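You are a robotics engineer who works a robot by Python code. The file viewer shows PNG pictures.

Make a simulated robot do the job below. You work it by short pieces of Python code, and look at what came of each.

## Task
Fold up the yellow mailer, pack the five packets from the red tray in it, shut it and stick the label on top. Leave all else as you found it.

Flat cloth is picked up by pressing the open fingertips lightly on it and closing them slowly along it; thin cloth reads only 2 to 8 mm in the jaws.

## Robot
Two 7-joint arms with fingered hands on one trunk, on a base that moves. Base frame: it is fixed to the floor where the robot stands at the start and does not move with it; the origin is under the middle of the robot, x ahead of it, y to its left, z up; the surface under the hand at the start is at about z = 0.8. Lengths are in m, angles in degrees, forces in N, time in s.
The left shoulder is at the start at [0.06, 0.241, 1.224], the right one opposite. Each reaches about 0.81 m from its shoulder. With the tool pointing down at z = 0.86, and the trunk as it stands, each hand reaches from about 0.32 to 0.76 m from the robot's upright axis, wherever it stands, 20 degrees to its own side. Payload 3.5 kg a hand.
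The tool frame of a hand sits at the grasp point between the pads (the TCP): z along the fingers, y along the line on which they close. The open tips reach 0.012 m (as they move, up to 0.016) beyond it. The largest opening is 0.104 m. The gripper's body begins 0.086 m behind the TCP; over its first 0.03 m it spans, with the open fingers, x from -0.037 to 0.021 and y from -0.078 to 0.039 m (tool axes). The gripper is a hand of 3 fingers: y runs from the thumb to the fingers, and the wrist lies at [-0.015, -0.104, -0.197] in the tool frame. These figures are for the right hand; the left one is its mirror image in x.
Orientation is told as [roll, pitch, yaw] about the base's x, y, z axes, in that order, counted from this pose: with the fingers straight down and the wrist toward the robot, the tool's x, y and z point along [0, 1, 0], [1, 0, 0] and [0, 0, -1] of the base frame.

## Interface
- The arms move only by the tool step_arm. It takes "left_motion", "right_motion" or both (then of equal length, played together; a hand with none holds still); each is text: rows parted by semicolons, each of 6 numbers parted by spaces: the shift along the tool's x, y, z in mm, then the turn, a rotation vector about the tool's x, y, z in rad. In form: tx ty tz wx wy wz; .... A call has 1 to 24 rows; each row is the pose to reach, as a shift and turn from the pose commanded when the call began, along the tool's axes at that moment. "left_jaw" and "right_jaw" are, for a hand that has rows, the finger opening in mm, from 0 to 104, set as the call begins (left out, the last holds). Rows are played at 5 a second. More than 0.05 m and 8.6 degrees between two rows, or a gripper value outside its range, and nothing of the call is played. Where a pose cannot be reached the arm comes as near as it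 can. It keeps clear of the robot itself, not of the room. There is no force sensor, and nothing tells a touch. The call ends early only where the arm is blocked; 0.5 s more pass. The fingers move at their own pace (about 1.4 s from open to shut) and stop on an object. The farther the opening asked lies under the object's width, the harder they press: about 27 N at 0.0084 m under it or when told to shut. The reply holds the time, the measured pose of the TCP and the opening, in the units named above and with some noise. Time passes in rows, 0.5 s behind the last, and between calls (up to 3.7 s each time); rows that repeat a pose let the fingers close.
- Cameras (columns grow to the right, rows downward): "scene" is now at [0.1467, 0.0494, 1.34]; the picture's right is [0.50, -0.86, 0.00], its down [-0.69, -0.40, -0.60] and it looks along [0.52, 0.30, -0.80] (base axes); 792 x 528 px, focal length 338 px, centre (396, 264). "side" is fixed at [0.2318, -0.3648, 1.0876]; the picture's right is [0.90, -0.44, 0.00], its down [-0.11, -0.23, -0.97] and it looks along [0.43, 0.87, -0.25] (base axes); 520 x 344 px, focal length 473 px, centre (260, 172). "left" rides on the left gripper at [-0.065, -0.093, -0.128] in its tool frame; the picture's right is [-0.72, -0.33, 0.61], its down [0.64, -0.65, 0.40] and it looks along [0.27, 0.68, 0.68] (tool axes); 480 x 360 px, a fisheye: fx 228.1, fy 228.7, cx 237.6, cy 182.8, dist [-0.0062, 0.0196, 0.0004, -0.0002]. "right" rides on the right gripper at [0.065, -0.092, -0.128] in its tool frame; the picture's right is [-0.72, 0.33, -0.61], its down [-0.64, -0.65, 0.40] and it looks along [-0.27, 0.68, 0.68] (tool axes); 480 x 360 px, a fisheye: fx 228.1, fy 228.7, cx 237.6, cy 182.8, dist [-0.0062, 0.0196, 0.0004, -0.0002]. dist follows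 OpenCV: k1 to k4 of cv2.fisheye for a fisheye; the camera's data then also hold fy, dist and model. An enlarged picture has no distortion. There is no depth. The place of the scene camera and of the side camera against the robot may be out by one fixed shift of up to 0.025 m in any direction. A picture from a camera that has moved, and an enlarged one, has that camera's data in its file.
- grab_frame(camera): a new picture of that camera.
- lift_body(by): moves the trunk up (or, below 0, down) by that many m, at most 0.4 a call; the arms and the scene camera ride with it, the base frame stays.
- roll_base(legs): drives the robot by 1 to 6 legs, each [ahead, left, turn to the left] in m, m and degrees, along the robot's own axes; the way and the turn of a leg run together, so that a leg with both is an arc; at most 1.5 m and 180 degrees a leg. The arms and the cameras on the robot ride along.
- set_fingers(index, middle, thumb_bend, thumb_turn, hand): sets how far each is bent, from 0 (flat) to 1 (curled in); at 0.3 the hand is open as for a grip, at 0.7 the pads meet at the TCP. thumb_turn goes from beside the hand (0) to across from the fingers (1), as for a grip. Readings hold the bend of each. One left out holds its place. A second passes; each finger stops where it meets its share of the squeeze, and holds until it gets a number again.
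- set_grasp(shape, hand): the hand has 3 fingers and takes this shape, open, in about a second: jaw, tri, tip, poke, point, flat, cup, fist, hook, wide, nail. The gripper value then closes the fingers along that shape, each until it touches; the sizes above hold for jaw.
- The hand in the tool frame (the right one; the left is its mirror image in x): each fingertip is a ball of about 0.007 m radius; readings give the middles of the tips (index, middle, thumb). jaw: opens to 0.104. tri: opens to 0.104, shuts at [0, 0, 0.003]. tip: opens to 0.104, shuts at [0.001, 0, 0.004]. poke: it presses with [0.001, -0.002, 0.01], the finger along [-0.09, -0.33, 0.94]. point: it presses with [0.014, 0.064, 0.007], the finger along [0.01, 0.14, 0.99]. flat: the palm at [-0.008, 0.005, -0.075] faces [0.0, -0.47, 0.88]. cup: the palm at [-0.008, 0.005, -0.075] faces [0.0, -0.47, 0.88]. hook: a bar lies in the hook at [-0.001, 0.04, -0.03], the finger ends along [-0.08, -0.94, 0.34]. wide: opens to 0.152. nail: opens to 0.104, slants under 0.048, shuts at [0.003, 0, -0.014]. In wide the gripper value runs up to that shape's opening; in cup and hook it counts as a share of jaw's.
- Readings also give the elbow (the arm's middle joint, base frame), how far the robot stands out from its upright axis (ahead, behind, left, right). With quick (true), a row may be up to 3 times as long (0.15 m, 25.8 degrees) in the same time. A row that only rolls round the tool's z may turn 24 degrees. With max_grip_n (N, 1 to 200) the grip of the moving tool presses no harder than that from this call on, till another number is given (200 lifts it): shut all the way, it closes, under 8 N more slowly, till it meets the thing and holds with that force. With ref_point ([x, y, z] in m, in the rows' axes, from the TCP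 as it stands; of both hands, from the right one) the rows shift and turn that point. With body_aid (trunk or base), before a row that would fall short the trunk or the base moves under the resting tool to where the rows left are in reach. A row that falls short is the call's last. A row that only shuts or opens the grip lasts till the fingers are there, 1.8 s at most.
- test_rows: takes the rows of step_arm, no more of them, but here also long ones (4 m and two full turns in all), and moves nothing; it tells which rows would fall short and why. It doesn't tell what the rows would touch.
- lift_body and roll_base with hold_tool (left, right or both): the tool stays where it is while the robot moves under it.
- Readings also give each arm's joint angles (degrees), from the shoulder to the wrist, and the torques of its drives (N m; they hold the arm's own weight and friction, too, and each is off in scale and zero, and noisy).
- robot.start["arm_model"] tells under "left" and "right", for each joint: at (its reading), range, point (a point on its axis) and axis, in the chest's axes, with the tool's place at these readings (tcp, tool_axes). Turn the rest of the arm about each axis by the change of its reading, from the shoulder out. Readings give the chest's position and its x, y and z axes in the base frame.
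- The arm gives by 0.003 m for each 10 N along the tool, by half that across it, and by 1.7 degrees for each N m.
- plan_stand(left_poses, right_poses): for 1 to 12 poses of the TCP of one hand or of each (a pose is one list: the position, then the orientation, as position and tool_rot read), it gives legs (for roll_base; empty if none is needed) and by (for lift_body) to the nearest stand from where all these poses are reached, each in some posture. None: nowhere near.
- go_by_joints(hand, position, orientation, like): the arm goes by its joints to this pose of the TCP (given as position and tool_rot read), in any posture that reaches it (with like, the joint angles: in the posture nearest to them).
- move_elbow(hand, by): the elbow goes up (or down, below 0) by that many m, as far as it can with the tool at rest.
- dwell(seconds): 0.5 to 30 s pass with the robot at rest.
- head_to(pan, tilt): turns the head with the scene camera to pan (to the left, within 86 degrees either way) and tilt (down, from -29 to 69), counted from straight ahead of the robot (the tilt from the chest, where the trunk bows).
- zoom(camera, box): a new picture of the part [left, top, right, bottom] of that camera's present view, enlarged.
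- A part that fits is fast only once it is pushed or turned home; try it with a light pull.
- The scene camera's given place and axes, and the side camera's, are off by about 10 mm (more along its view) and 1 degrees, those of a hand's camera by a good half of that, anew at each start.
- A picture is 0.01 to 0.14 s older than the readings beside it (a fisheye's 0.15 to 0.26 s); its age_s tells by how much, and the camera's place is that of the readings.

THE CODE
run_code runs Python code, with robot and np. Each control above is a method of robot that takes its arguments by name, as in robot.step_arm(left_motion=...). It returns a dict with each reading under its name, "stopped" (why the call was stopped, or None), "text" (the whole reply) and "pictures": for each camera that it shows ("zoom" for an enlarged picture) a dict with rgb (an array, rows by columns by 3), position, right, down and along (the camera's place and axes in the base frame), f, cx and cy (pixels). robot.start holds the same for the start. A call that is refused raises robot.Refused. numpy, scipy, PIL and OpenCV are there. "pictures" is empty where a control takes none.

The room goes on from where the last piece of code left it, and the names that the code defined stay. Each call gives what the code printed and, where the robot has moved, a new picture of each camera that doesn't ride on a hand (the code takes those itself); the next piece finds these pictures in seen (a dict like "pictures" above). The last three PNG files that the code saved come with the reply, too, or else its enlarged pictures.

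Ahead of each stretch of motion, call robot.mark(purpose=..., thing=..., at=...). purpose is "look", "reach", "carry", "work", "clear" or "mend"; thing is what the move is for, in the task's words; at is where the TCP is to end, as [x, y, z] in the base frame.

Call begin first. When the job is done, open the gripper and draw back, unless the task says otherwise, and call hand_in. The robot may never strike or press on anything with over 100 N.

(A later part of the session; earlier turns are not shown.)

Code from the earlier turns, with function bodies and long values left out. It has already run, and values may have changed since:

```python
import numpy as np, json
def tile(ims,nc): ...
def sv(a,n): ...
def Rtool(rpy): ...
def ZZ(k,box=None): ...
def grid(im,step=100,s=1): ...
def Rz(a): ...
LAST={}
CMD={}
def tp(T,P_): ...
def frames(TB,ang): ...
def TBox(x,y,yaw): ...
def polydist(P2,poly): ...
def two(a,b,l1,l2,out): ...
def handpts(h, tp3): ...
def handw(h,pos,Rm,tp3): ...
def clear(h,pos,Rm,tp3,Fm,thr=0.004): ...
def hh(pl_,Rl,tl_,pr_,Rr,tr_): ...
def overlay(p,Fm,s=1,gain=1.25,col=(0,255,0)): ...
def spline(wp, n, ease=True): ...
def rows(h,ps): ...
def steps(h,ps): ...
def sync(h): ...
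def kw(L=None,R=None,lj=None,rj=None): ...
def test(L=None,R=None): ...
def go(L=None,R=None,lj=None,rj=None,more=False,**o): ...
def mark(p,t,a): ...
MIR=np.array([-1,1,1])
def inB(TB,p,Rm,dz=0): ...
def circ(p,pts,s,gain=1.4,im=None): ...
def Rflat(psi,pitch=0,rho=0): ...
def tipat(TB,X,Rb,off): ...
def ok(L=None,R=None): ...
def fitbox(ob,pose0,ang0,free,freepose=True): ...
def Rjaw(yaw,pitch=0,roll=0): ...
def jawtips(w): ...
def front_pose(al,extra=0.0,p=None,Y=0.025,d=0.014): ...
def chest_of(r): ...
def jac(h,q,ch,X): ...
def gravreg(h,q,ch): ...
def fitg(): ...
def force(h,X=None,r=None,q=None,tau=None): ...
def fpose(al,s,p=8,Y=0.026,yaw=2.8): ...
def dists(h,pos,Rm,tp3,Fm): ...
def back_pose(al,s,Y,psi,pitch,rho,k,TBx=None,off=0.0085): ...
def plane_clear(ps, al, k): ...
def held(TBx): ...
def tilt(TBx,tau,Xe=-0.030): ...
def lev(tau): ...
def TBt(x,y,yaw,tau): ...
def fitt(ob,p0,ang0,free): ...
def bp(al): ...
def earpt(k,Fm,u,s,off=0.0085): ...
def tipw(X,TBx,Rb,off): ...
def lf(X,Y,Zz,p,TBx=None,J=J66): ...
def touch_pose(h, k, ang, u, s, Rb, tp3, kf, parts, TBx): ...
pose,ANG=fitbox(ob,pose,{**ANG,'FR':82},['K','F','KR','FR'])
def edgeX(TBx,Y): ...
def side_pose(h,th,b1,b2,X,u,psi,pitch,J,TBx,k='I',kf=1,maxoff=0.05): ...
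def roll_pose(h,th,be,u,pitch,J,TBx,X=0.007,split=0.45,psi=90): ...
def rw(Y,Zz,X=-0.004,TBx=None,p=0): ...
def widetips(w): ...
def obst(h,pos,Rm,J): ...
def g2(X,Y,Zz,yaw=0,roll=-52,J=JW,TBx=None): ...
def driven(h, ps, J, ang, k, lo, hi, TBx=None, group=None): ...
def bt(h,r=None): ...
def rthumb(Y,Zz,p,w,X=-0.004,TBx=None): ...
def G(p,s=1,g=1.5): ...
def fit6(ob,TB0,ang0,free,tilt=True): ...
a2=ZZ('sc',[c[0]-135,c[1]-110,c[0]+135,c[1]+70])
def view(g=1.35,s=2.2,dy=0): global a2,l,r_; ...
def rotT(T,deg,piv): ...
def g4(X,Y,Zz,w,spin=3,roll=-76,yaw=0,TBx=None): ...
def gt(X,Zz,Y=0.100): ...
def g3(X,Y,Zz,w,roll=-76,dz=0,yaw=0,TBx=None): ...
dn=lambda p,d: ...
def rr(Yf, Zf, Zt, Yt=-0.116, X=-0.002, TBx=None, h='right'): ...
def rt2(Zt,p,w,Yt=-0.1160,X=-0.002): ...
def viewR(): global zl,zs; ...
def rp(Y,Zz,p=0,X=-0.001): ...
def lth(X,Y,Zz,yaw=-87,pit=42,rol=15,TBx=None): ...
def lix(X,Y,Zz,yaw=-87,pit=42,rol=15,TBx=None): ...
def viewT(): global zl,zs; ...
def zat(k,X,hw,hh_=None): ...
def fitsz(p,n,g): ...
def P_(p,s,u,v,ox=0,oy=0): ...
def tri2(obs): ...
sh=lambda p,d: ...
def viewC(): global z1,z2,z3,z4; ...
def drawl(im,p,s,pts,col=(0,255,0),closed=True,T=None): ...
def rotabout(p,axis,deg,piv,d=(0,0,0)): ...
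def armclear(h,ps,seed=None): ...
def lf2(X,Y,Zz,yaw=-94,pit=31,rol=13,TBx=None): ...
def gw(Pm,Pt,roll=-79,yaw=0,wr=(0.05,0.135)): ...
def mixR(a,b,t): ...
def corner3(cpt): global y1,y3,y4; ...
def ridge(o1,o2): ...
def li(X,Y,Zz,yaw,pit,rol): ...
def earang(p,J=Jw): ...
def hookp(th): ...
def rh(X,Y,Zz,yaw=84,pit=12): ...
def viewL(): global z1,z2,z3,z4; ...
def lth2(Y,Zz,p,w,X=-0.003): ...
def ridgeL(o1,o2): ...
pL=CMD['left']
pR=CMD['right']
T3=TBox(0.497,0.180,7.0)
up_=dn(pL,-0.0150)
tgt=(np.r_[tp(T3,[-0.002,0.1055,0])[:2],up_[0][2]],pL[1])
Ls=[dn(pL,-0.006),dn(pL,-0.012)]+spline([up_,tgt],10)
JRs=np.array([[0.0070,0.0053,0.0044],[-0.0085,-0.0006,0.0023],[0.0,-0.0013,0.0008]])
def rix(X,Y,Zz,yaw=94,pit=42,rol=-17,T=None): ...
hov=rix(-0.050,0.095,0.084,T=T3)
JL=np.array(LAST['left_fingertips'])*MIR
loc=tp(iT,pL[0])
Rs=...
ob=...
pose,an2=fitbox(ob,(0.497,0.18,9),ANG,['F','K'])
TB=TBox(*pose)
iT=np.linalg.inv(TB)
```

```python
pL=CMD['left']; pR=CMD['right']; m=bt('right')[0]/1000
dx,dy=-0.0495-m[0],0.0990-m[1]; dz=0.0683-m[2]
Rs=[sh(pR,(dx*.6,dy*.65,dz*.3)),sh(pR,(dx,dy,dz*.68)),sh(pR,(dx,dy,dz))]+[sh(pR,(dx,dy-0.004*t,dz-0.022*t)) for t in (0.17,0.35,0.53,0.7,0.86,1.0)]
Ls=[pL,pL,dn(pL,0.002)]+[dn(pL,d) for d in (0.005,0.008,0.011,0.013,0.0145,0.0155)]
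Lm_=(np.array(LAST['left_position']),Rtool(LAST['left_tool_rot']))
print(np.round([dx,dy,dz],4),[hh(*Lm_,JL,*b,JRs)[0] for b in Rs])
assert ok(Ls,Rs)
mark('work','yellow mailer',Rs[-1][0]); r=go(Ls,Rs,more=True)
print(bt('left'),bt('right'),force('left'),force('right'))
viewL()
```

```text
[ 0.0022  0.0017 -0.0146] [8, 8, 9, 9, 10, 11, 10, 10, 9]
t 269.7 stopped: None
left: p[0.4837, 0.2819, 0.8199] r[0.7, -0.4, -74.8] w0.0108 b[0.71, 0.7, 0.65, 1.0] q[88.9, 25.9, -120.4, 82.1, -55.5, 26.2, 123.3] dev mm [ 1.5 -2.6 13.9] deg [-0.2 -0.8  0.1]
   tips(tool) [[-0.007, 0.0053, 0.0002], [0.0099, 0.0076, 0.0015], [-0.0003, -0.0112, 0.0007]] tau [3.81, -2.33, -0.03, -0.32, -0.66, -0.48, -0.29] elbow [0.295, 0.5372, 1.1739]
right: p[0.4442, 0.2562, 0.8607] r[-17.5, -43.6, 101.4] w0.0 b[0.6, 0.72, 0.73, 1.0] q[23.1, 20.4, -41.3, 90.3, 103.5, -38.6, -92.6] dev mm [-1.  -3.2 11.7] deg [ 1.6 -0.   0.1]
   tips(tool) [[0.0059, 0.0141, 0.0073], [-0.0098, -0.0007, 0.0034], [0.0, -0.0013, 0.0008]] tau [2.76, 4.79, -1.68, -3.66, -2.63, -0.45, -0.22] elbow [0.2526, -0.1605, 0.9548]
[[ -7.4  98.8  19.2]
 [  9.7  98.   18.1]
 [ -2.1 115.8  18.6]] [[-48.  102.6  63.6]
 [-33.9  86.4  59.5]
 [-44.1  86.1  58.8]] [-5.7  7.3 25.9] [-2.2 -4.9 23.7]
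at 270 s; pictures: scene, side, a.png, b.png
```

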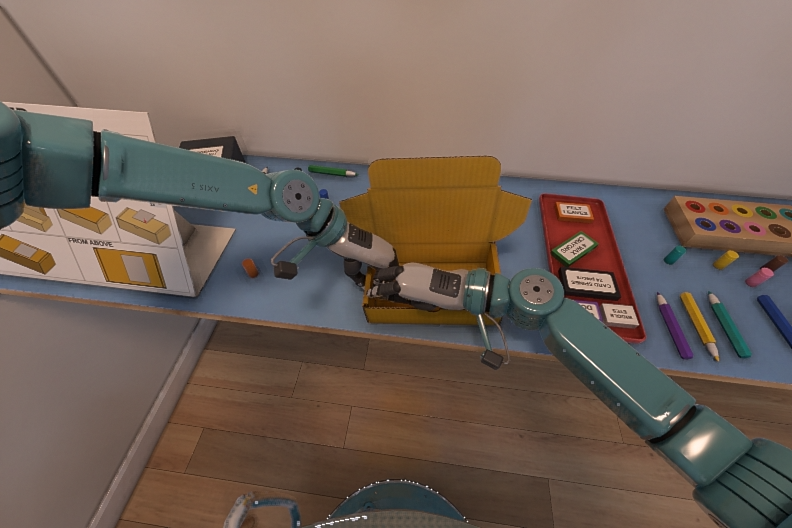

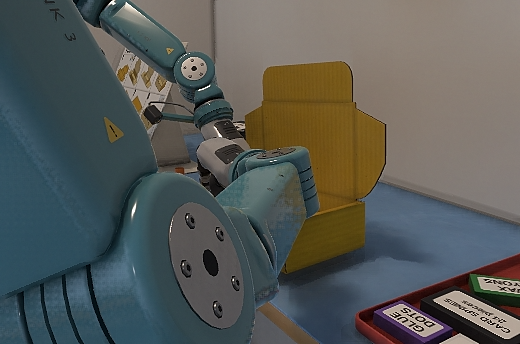

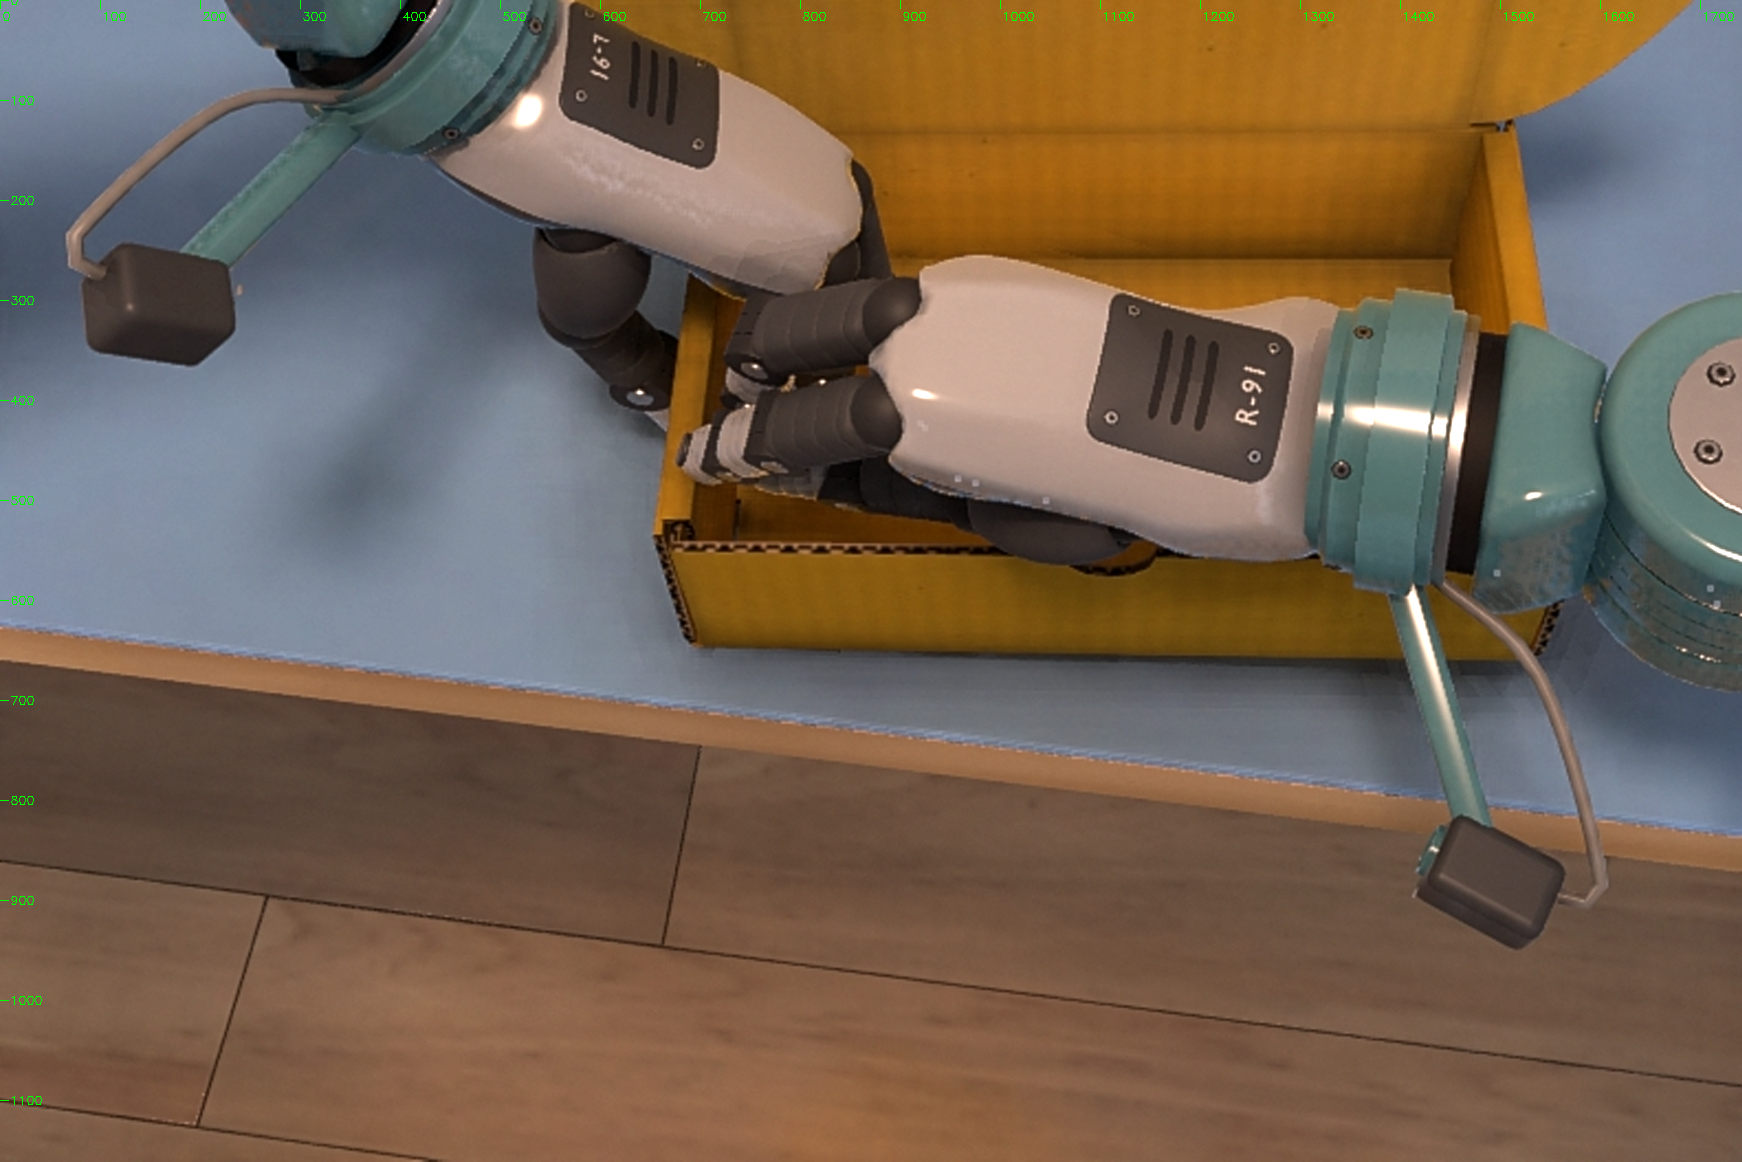

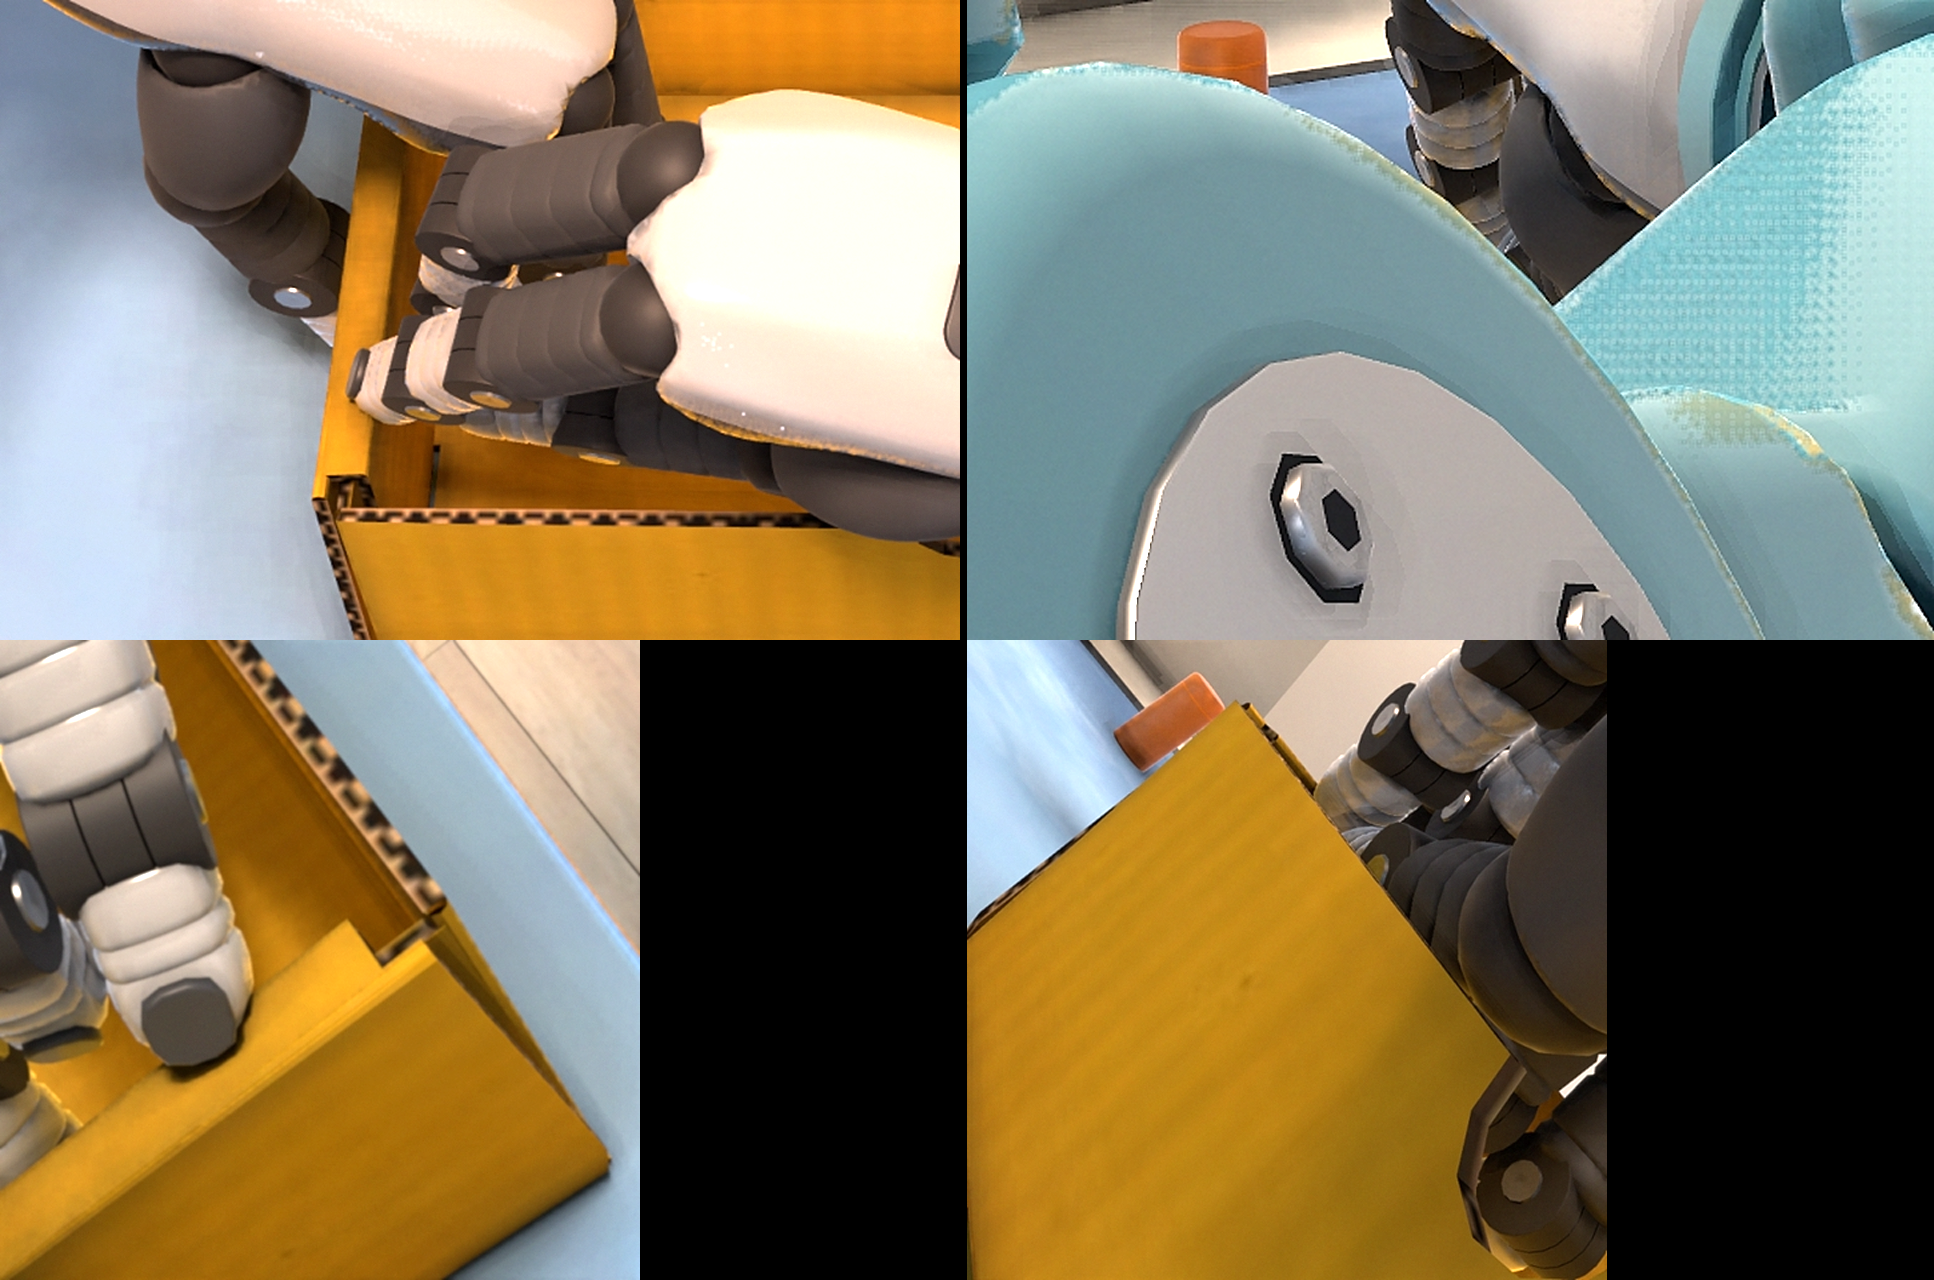

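```python
ridgeL([(365,478),None,(347,920),(1279,735)],[(318,498),None,(427,940),(1250,704)])
y1=zat('sc',tp(TB,[-0.045,0.10,0.035]),13); y3=zat('L',tp(TB,[-0.06,0.108,0.058]),22); y4=zat('R',tp(TB,[-0.06,0.108,0.058]),13)
sv(tile([grid(fitsz(y1,560,2.3)),grid(fitsz(y3,560,1.9)),grid(fitsz(y4,560,2.0))],2),'b.png')
```

```text
ridge [-63.  105.3  59.9] [ 0.8 -0.3 -0.   0.6 -0.3 -0.8]
LOtop [-67.2 112.5  59.1] [ 1.   0.1 -0.4  1.  -0.3 -1.2]
at 270 s; pictures: b.png
```

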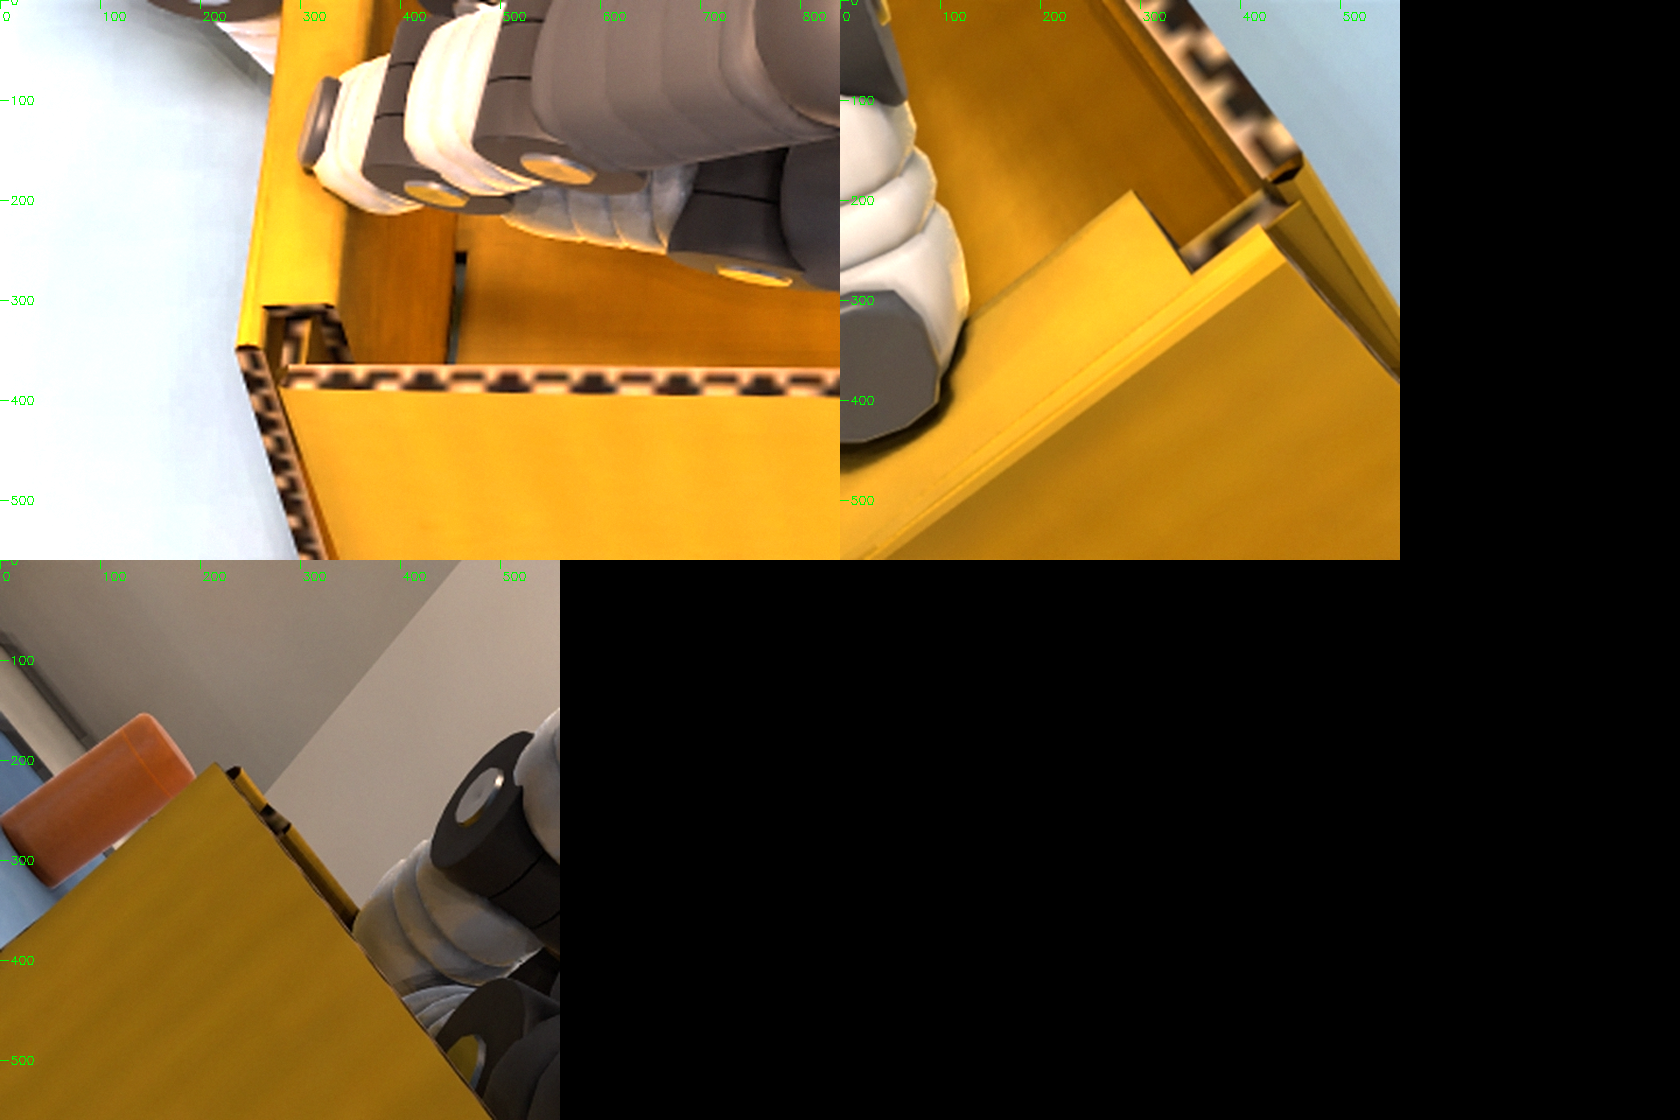

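```python
pL=CMD['left']; pR=CMD['right']
Rs=[sh(pR,(0,dy,dz)) for dy,dz in ((-0.002,-0.002),(-0.0035,-0.004),(-0.0045,-0.006))]
Ls=[sh(pL,(0,dy,dz)) for dy,dz in ((-0.0005,-0.001),(-0.001,-0.002),(-0.001,-0.0025))]
mark('work','yellow mailer',Rs[-1][0]); r=go(Ls,Rs,more=True)
print(bt('left'),bt('right'),force('left'),force('right'))
viewL()
```

```text
t 270.7 stopped: None
left: p[0.4825, 0.2807, 0.8189] r[0.8, -0.4, -74.8] w0.0112 b[0.71, 0.7, 0.65, 1.0] q[88.6, 25.7, -120.3, 81.8, -55.4, 26.2, 123.0] dev mm [ 0.2 -2.8 15.4] deg [-0.2 -0.9  0.1]
   tips(tool) [[-0.007, 0.0053, 0.0002], [0.0099, 0.0076, 0.0015], [0.0, -0.0113, 0.0016]] tau [3.23, -1.93, -0.94, -0.53, -0.93, -0.72, -0.27] elbow [0.2948, 0.537, 1.1699]
right: p[0.4442, 0.2526, 0.858] r[-17.6, -44.0, 101.5] w0.0 b[0.56, 0.72, 0.74, 1.0] q[22.4, 20.2, -40.4, 89.4, 104.8, -39.4, -94.7] dev mm [-1.8 -2.4 15. ] deg [ 2.  -0.   0.1]
   tips(tool) [[0.0067, 0.0182, 0.0076], [-0.0098, -0.0007, 0.0034], [0.0, -0.0013, 0.0008]] tau [0.62, 5.54, -3.46, -4.71, -3.17, -0.83, -0.22] elbow [0.2519, -0.1598, 0.9512]
[[ -8.8  97.9  18.1]
 [  8.3  97.   17.1]
 [ -3.2 115.   16.7]] [[-49.4 102.4  63.5]
 [-34.6  82.8  56.8]
 [-44.7  82.5  56. ]] [-6.8  7.5 28.8] [-0.2 -5.2 27.5]
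at 271 s; pictures: scene, side, a.png, b.png
```

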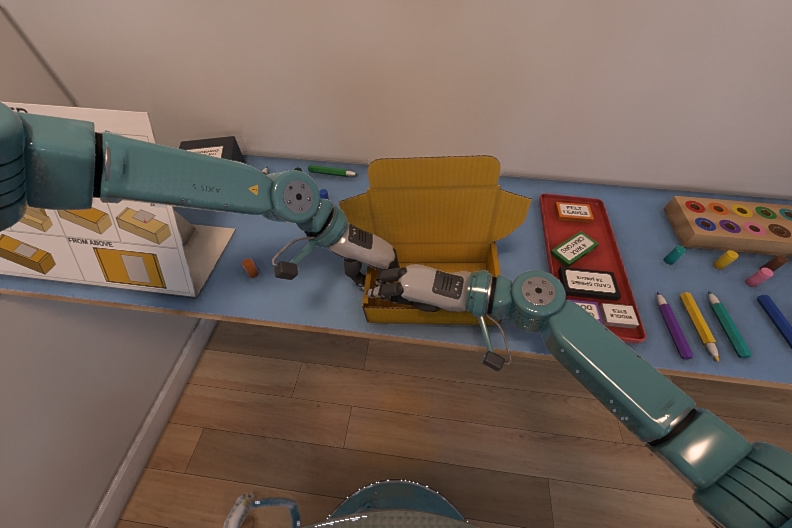

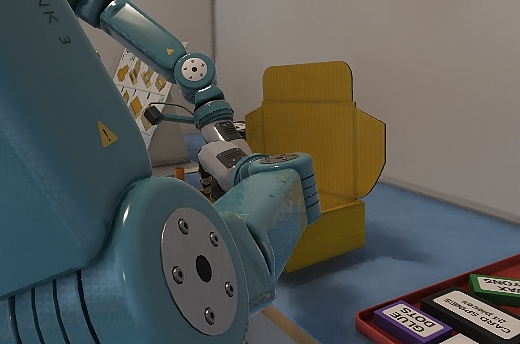

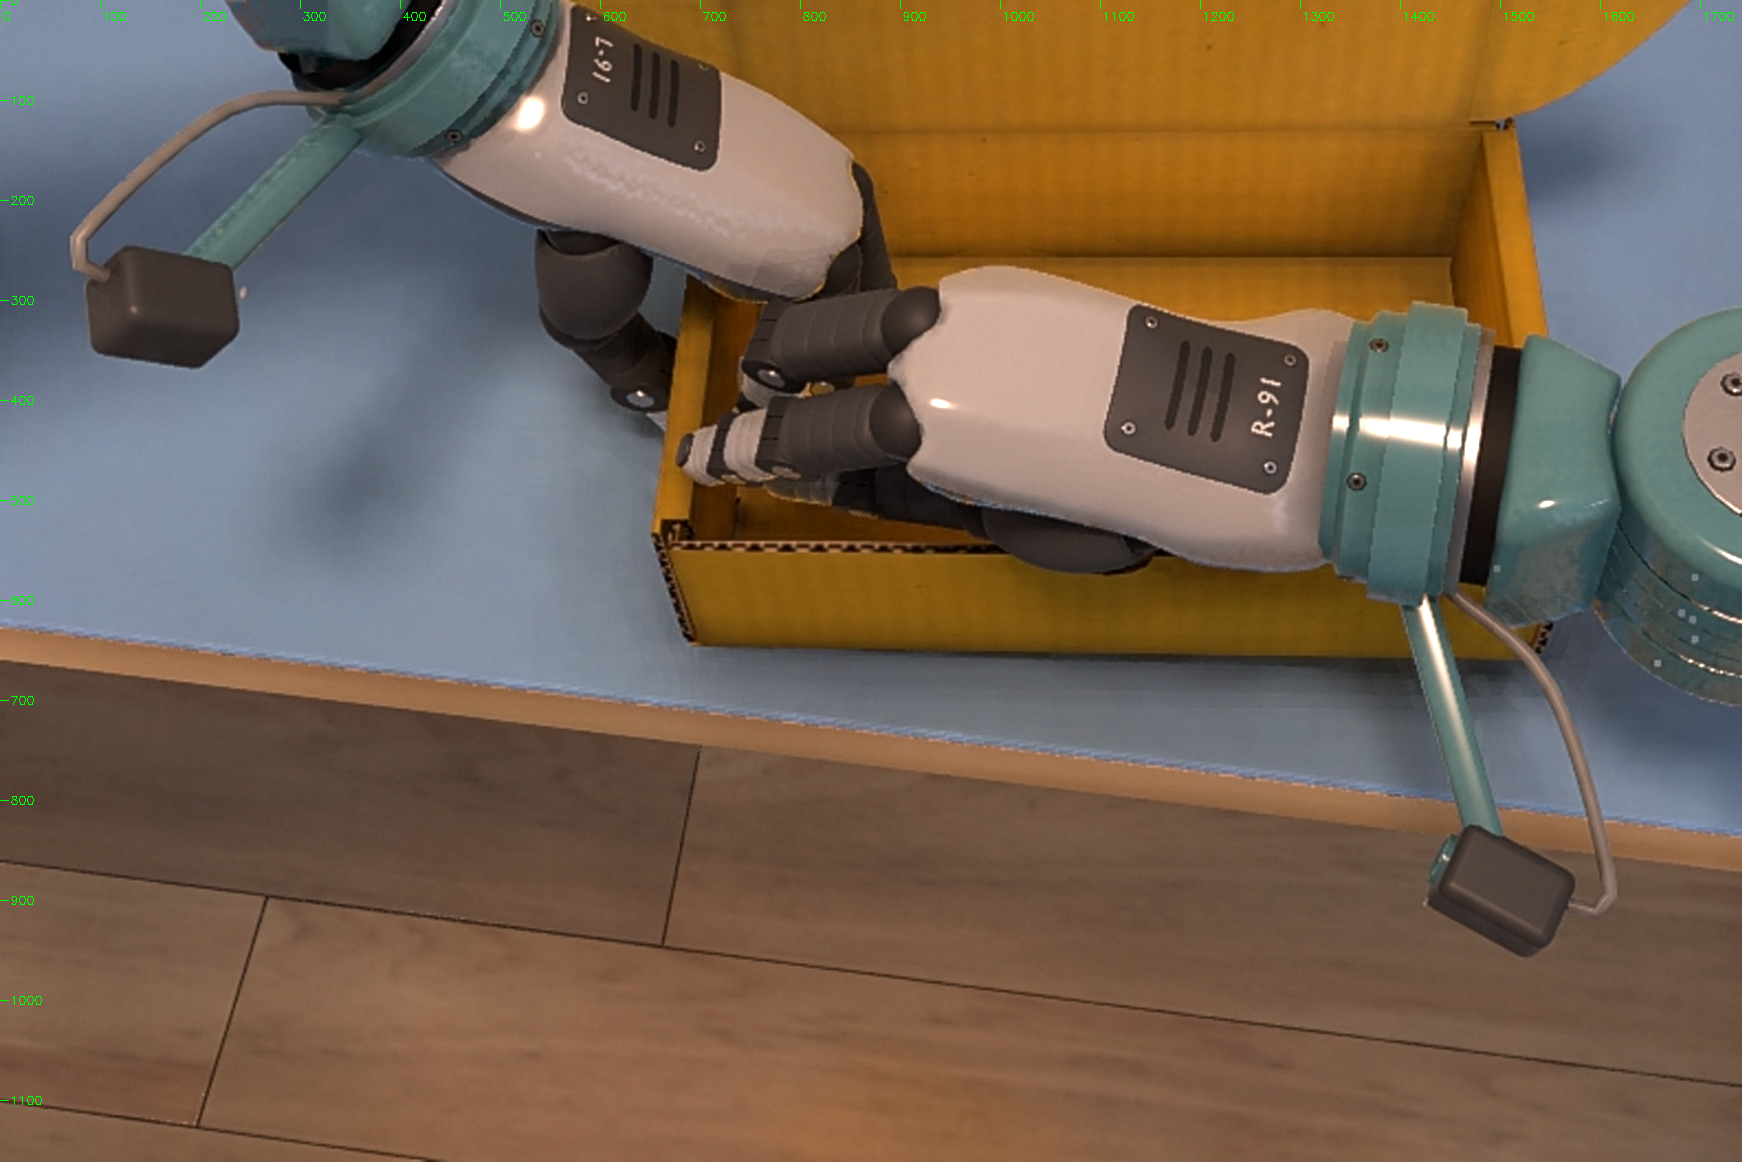

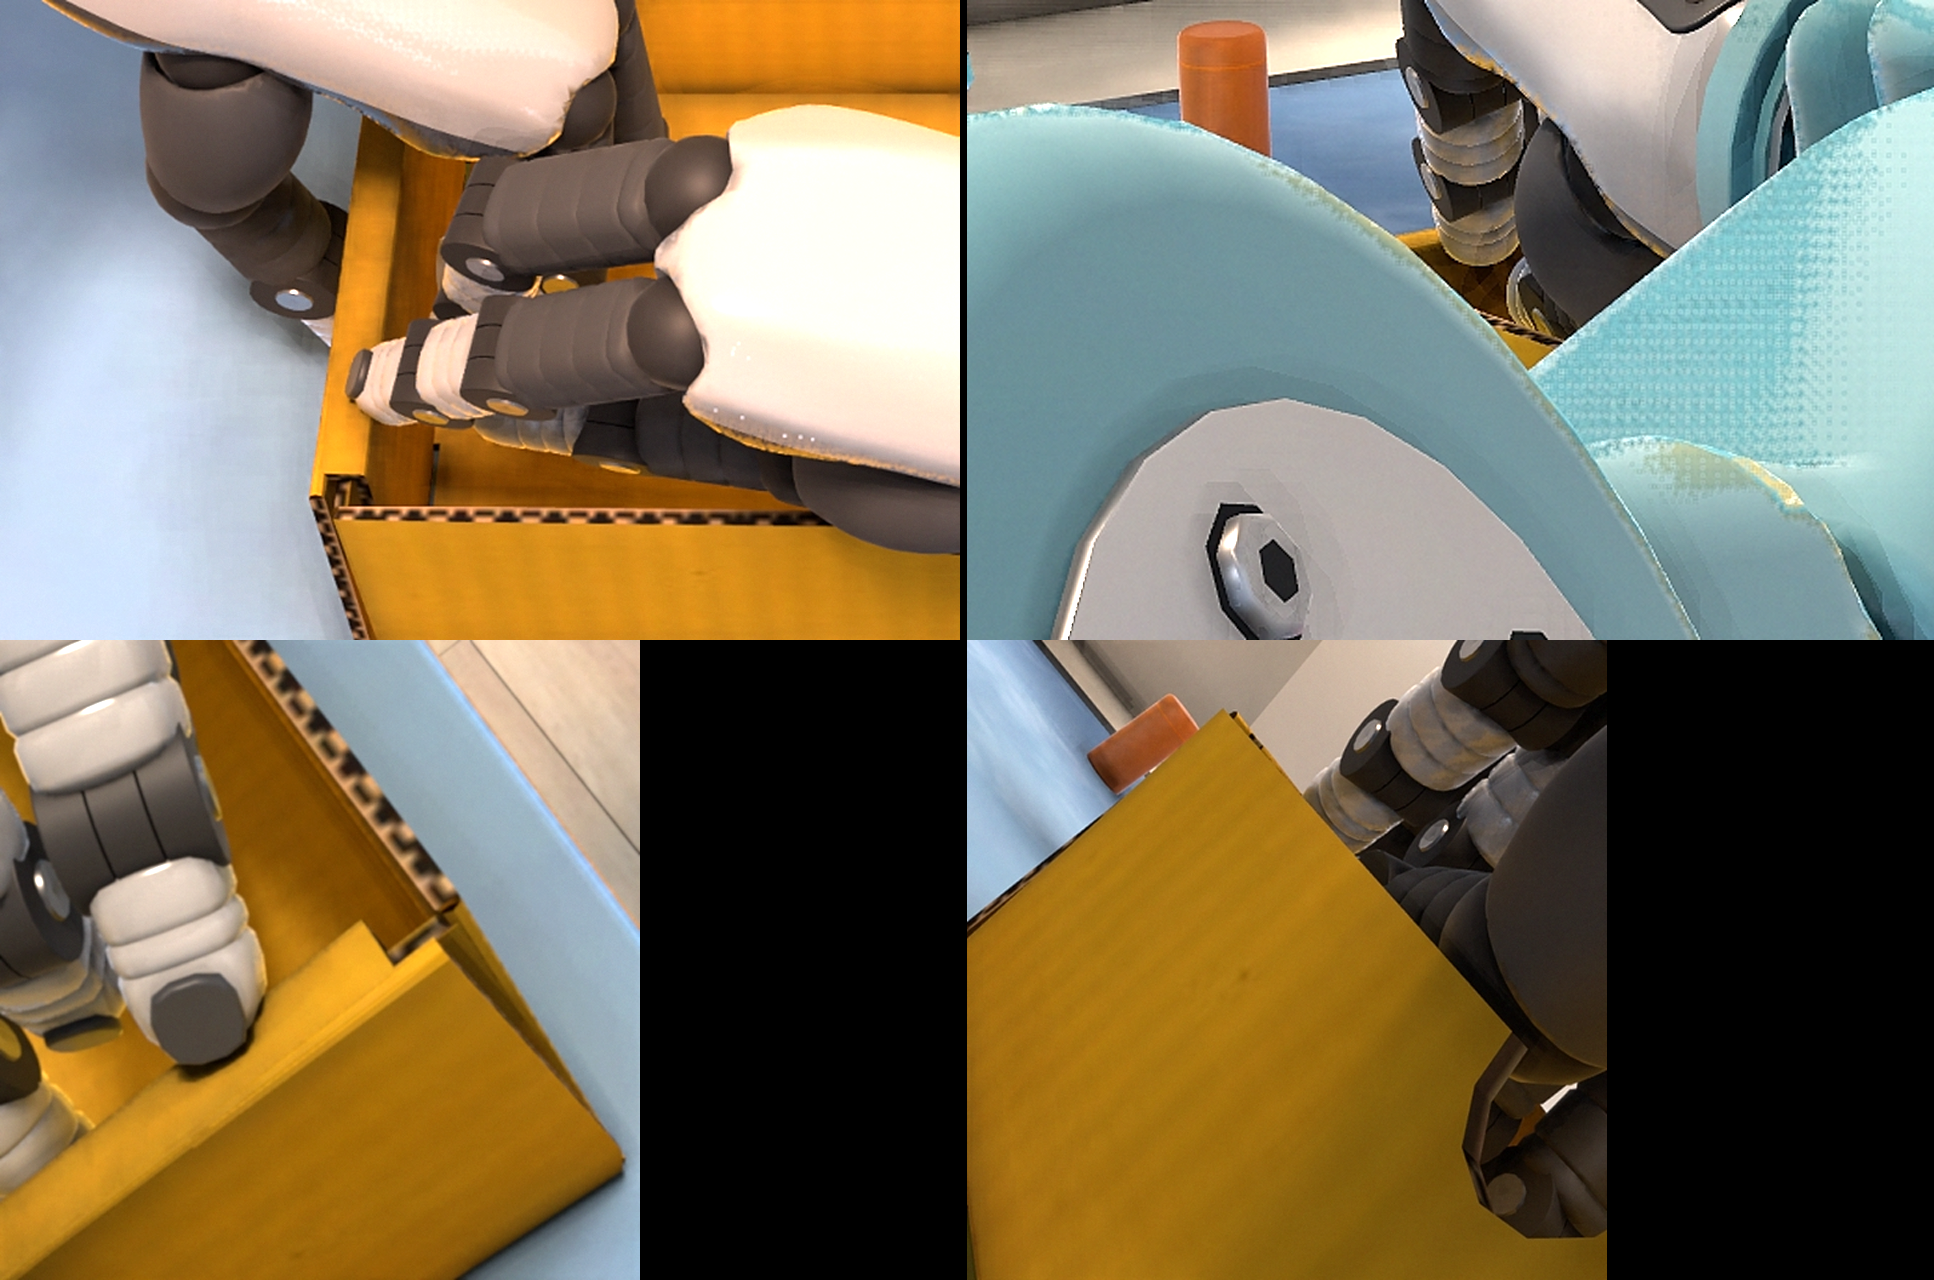

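```python
pL=CMD['left']; pR=CMD['right']
Rs=[sh(pR,d) for d in ((0,0.001,0.005),(0,0.003,0.011),(0,0.005,0.018),(0,0.006,0.026),(0,0.005,0.035),(0,0.001,0.045),(0,-0.006,0.055),(0,-0.014,0.063))]
Ls=[sh(pL,(0,0.0002*i,d)) for i,d in enumerate((0.001,0.003,0.006,0.009,0.012,0.0145,0.016,0.0165))]
mark('clear','yellow mailer',Rs[-1][0]); r=go(Ls,Rs,more=True)
print(bt('left'),bt('right'),force('left'),force('right'))
viewL()
```

```text
t 272.8 stopped: None
left: p[0.4827, 0.282, 0.8217] r[0.4, -0.1, -75.0] w0.0097 b[0.71, 0.7, 0.65, 1.0] q[89.8, 26.1, -121.0, 83.1, -55.6, 26.2, 123.9] dev mm [ 0.6 -2.9  1.7] deg [ 0.  -0.4 -0.1]
   tips(tool) [[-0.0069, 0.0074, 0.0026], [0.0098, 0.0086, 0.0031], [-0.0001, -0.0105, 0.0014]] tau [12.32, 0.1, 5.53, 0.08, 0.27, -0.26, 0.0] elbow [0.2965, 0.5367, 1.1745]
right: p[0.4501, 0.2402, 0.9036] r[-17.1, -42.0, 101.1] w0.0 b[0.69, 0.72, 0.73, 1.0] q[26.6, 27.4, -43.6, 100.9, 97.9, -36.0, -77.9] dev mm [ 1.6 -1.  -2.4] deg [ 0.  -0.1  0. ]
   tips(tool) [[0.0066, 0.0047, 0.0054], [-0.0115, -0.0004, 0.0025], [0.0001, -0.0012, 0.0011]] tau [10.77, 0.96, 3.94, 4.67, 0.61, 0.25, 0.18] elbow [0.2719, -0.1899, 0.9729]
[[ -8.1  97.   18.6]
 [  8.7  97.2  18.2]
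 [ -2.8 115.4  19.8]] [[-46.2  77.9 101. ]
 [-29.6  68.9 103.6]
 [-41.1  69.5 101.5]] [-0.5  0.6  1. ] [-0.2 -0.6  0.1]
at 273 s; pictures: scene, side, a.png, b.png
```

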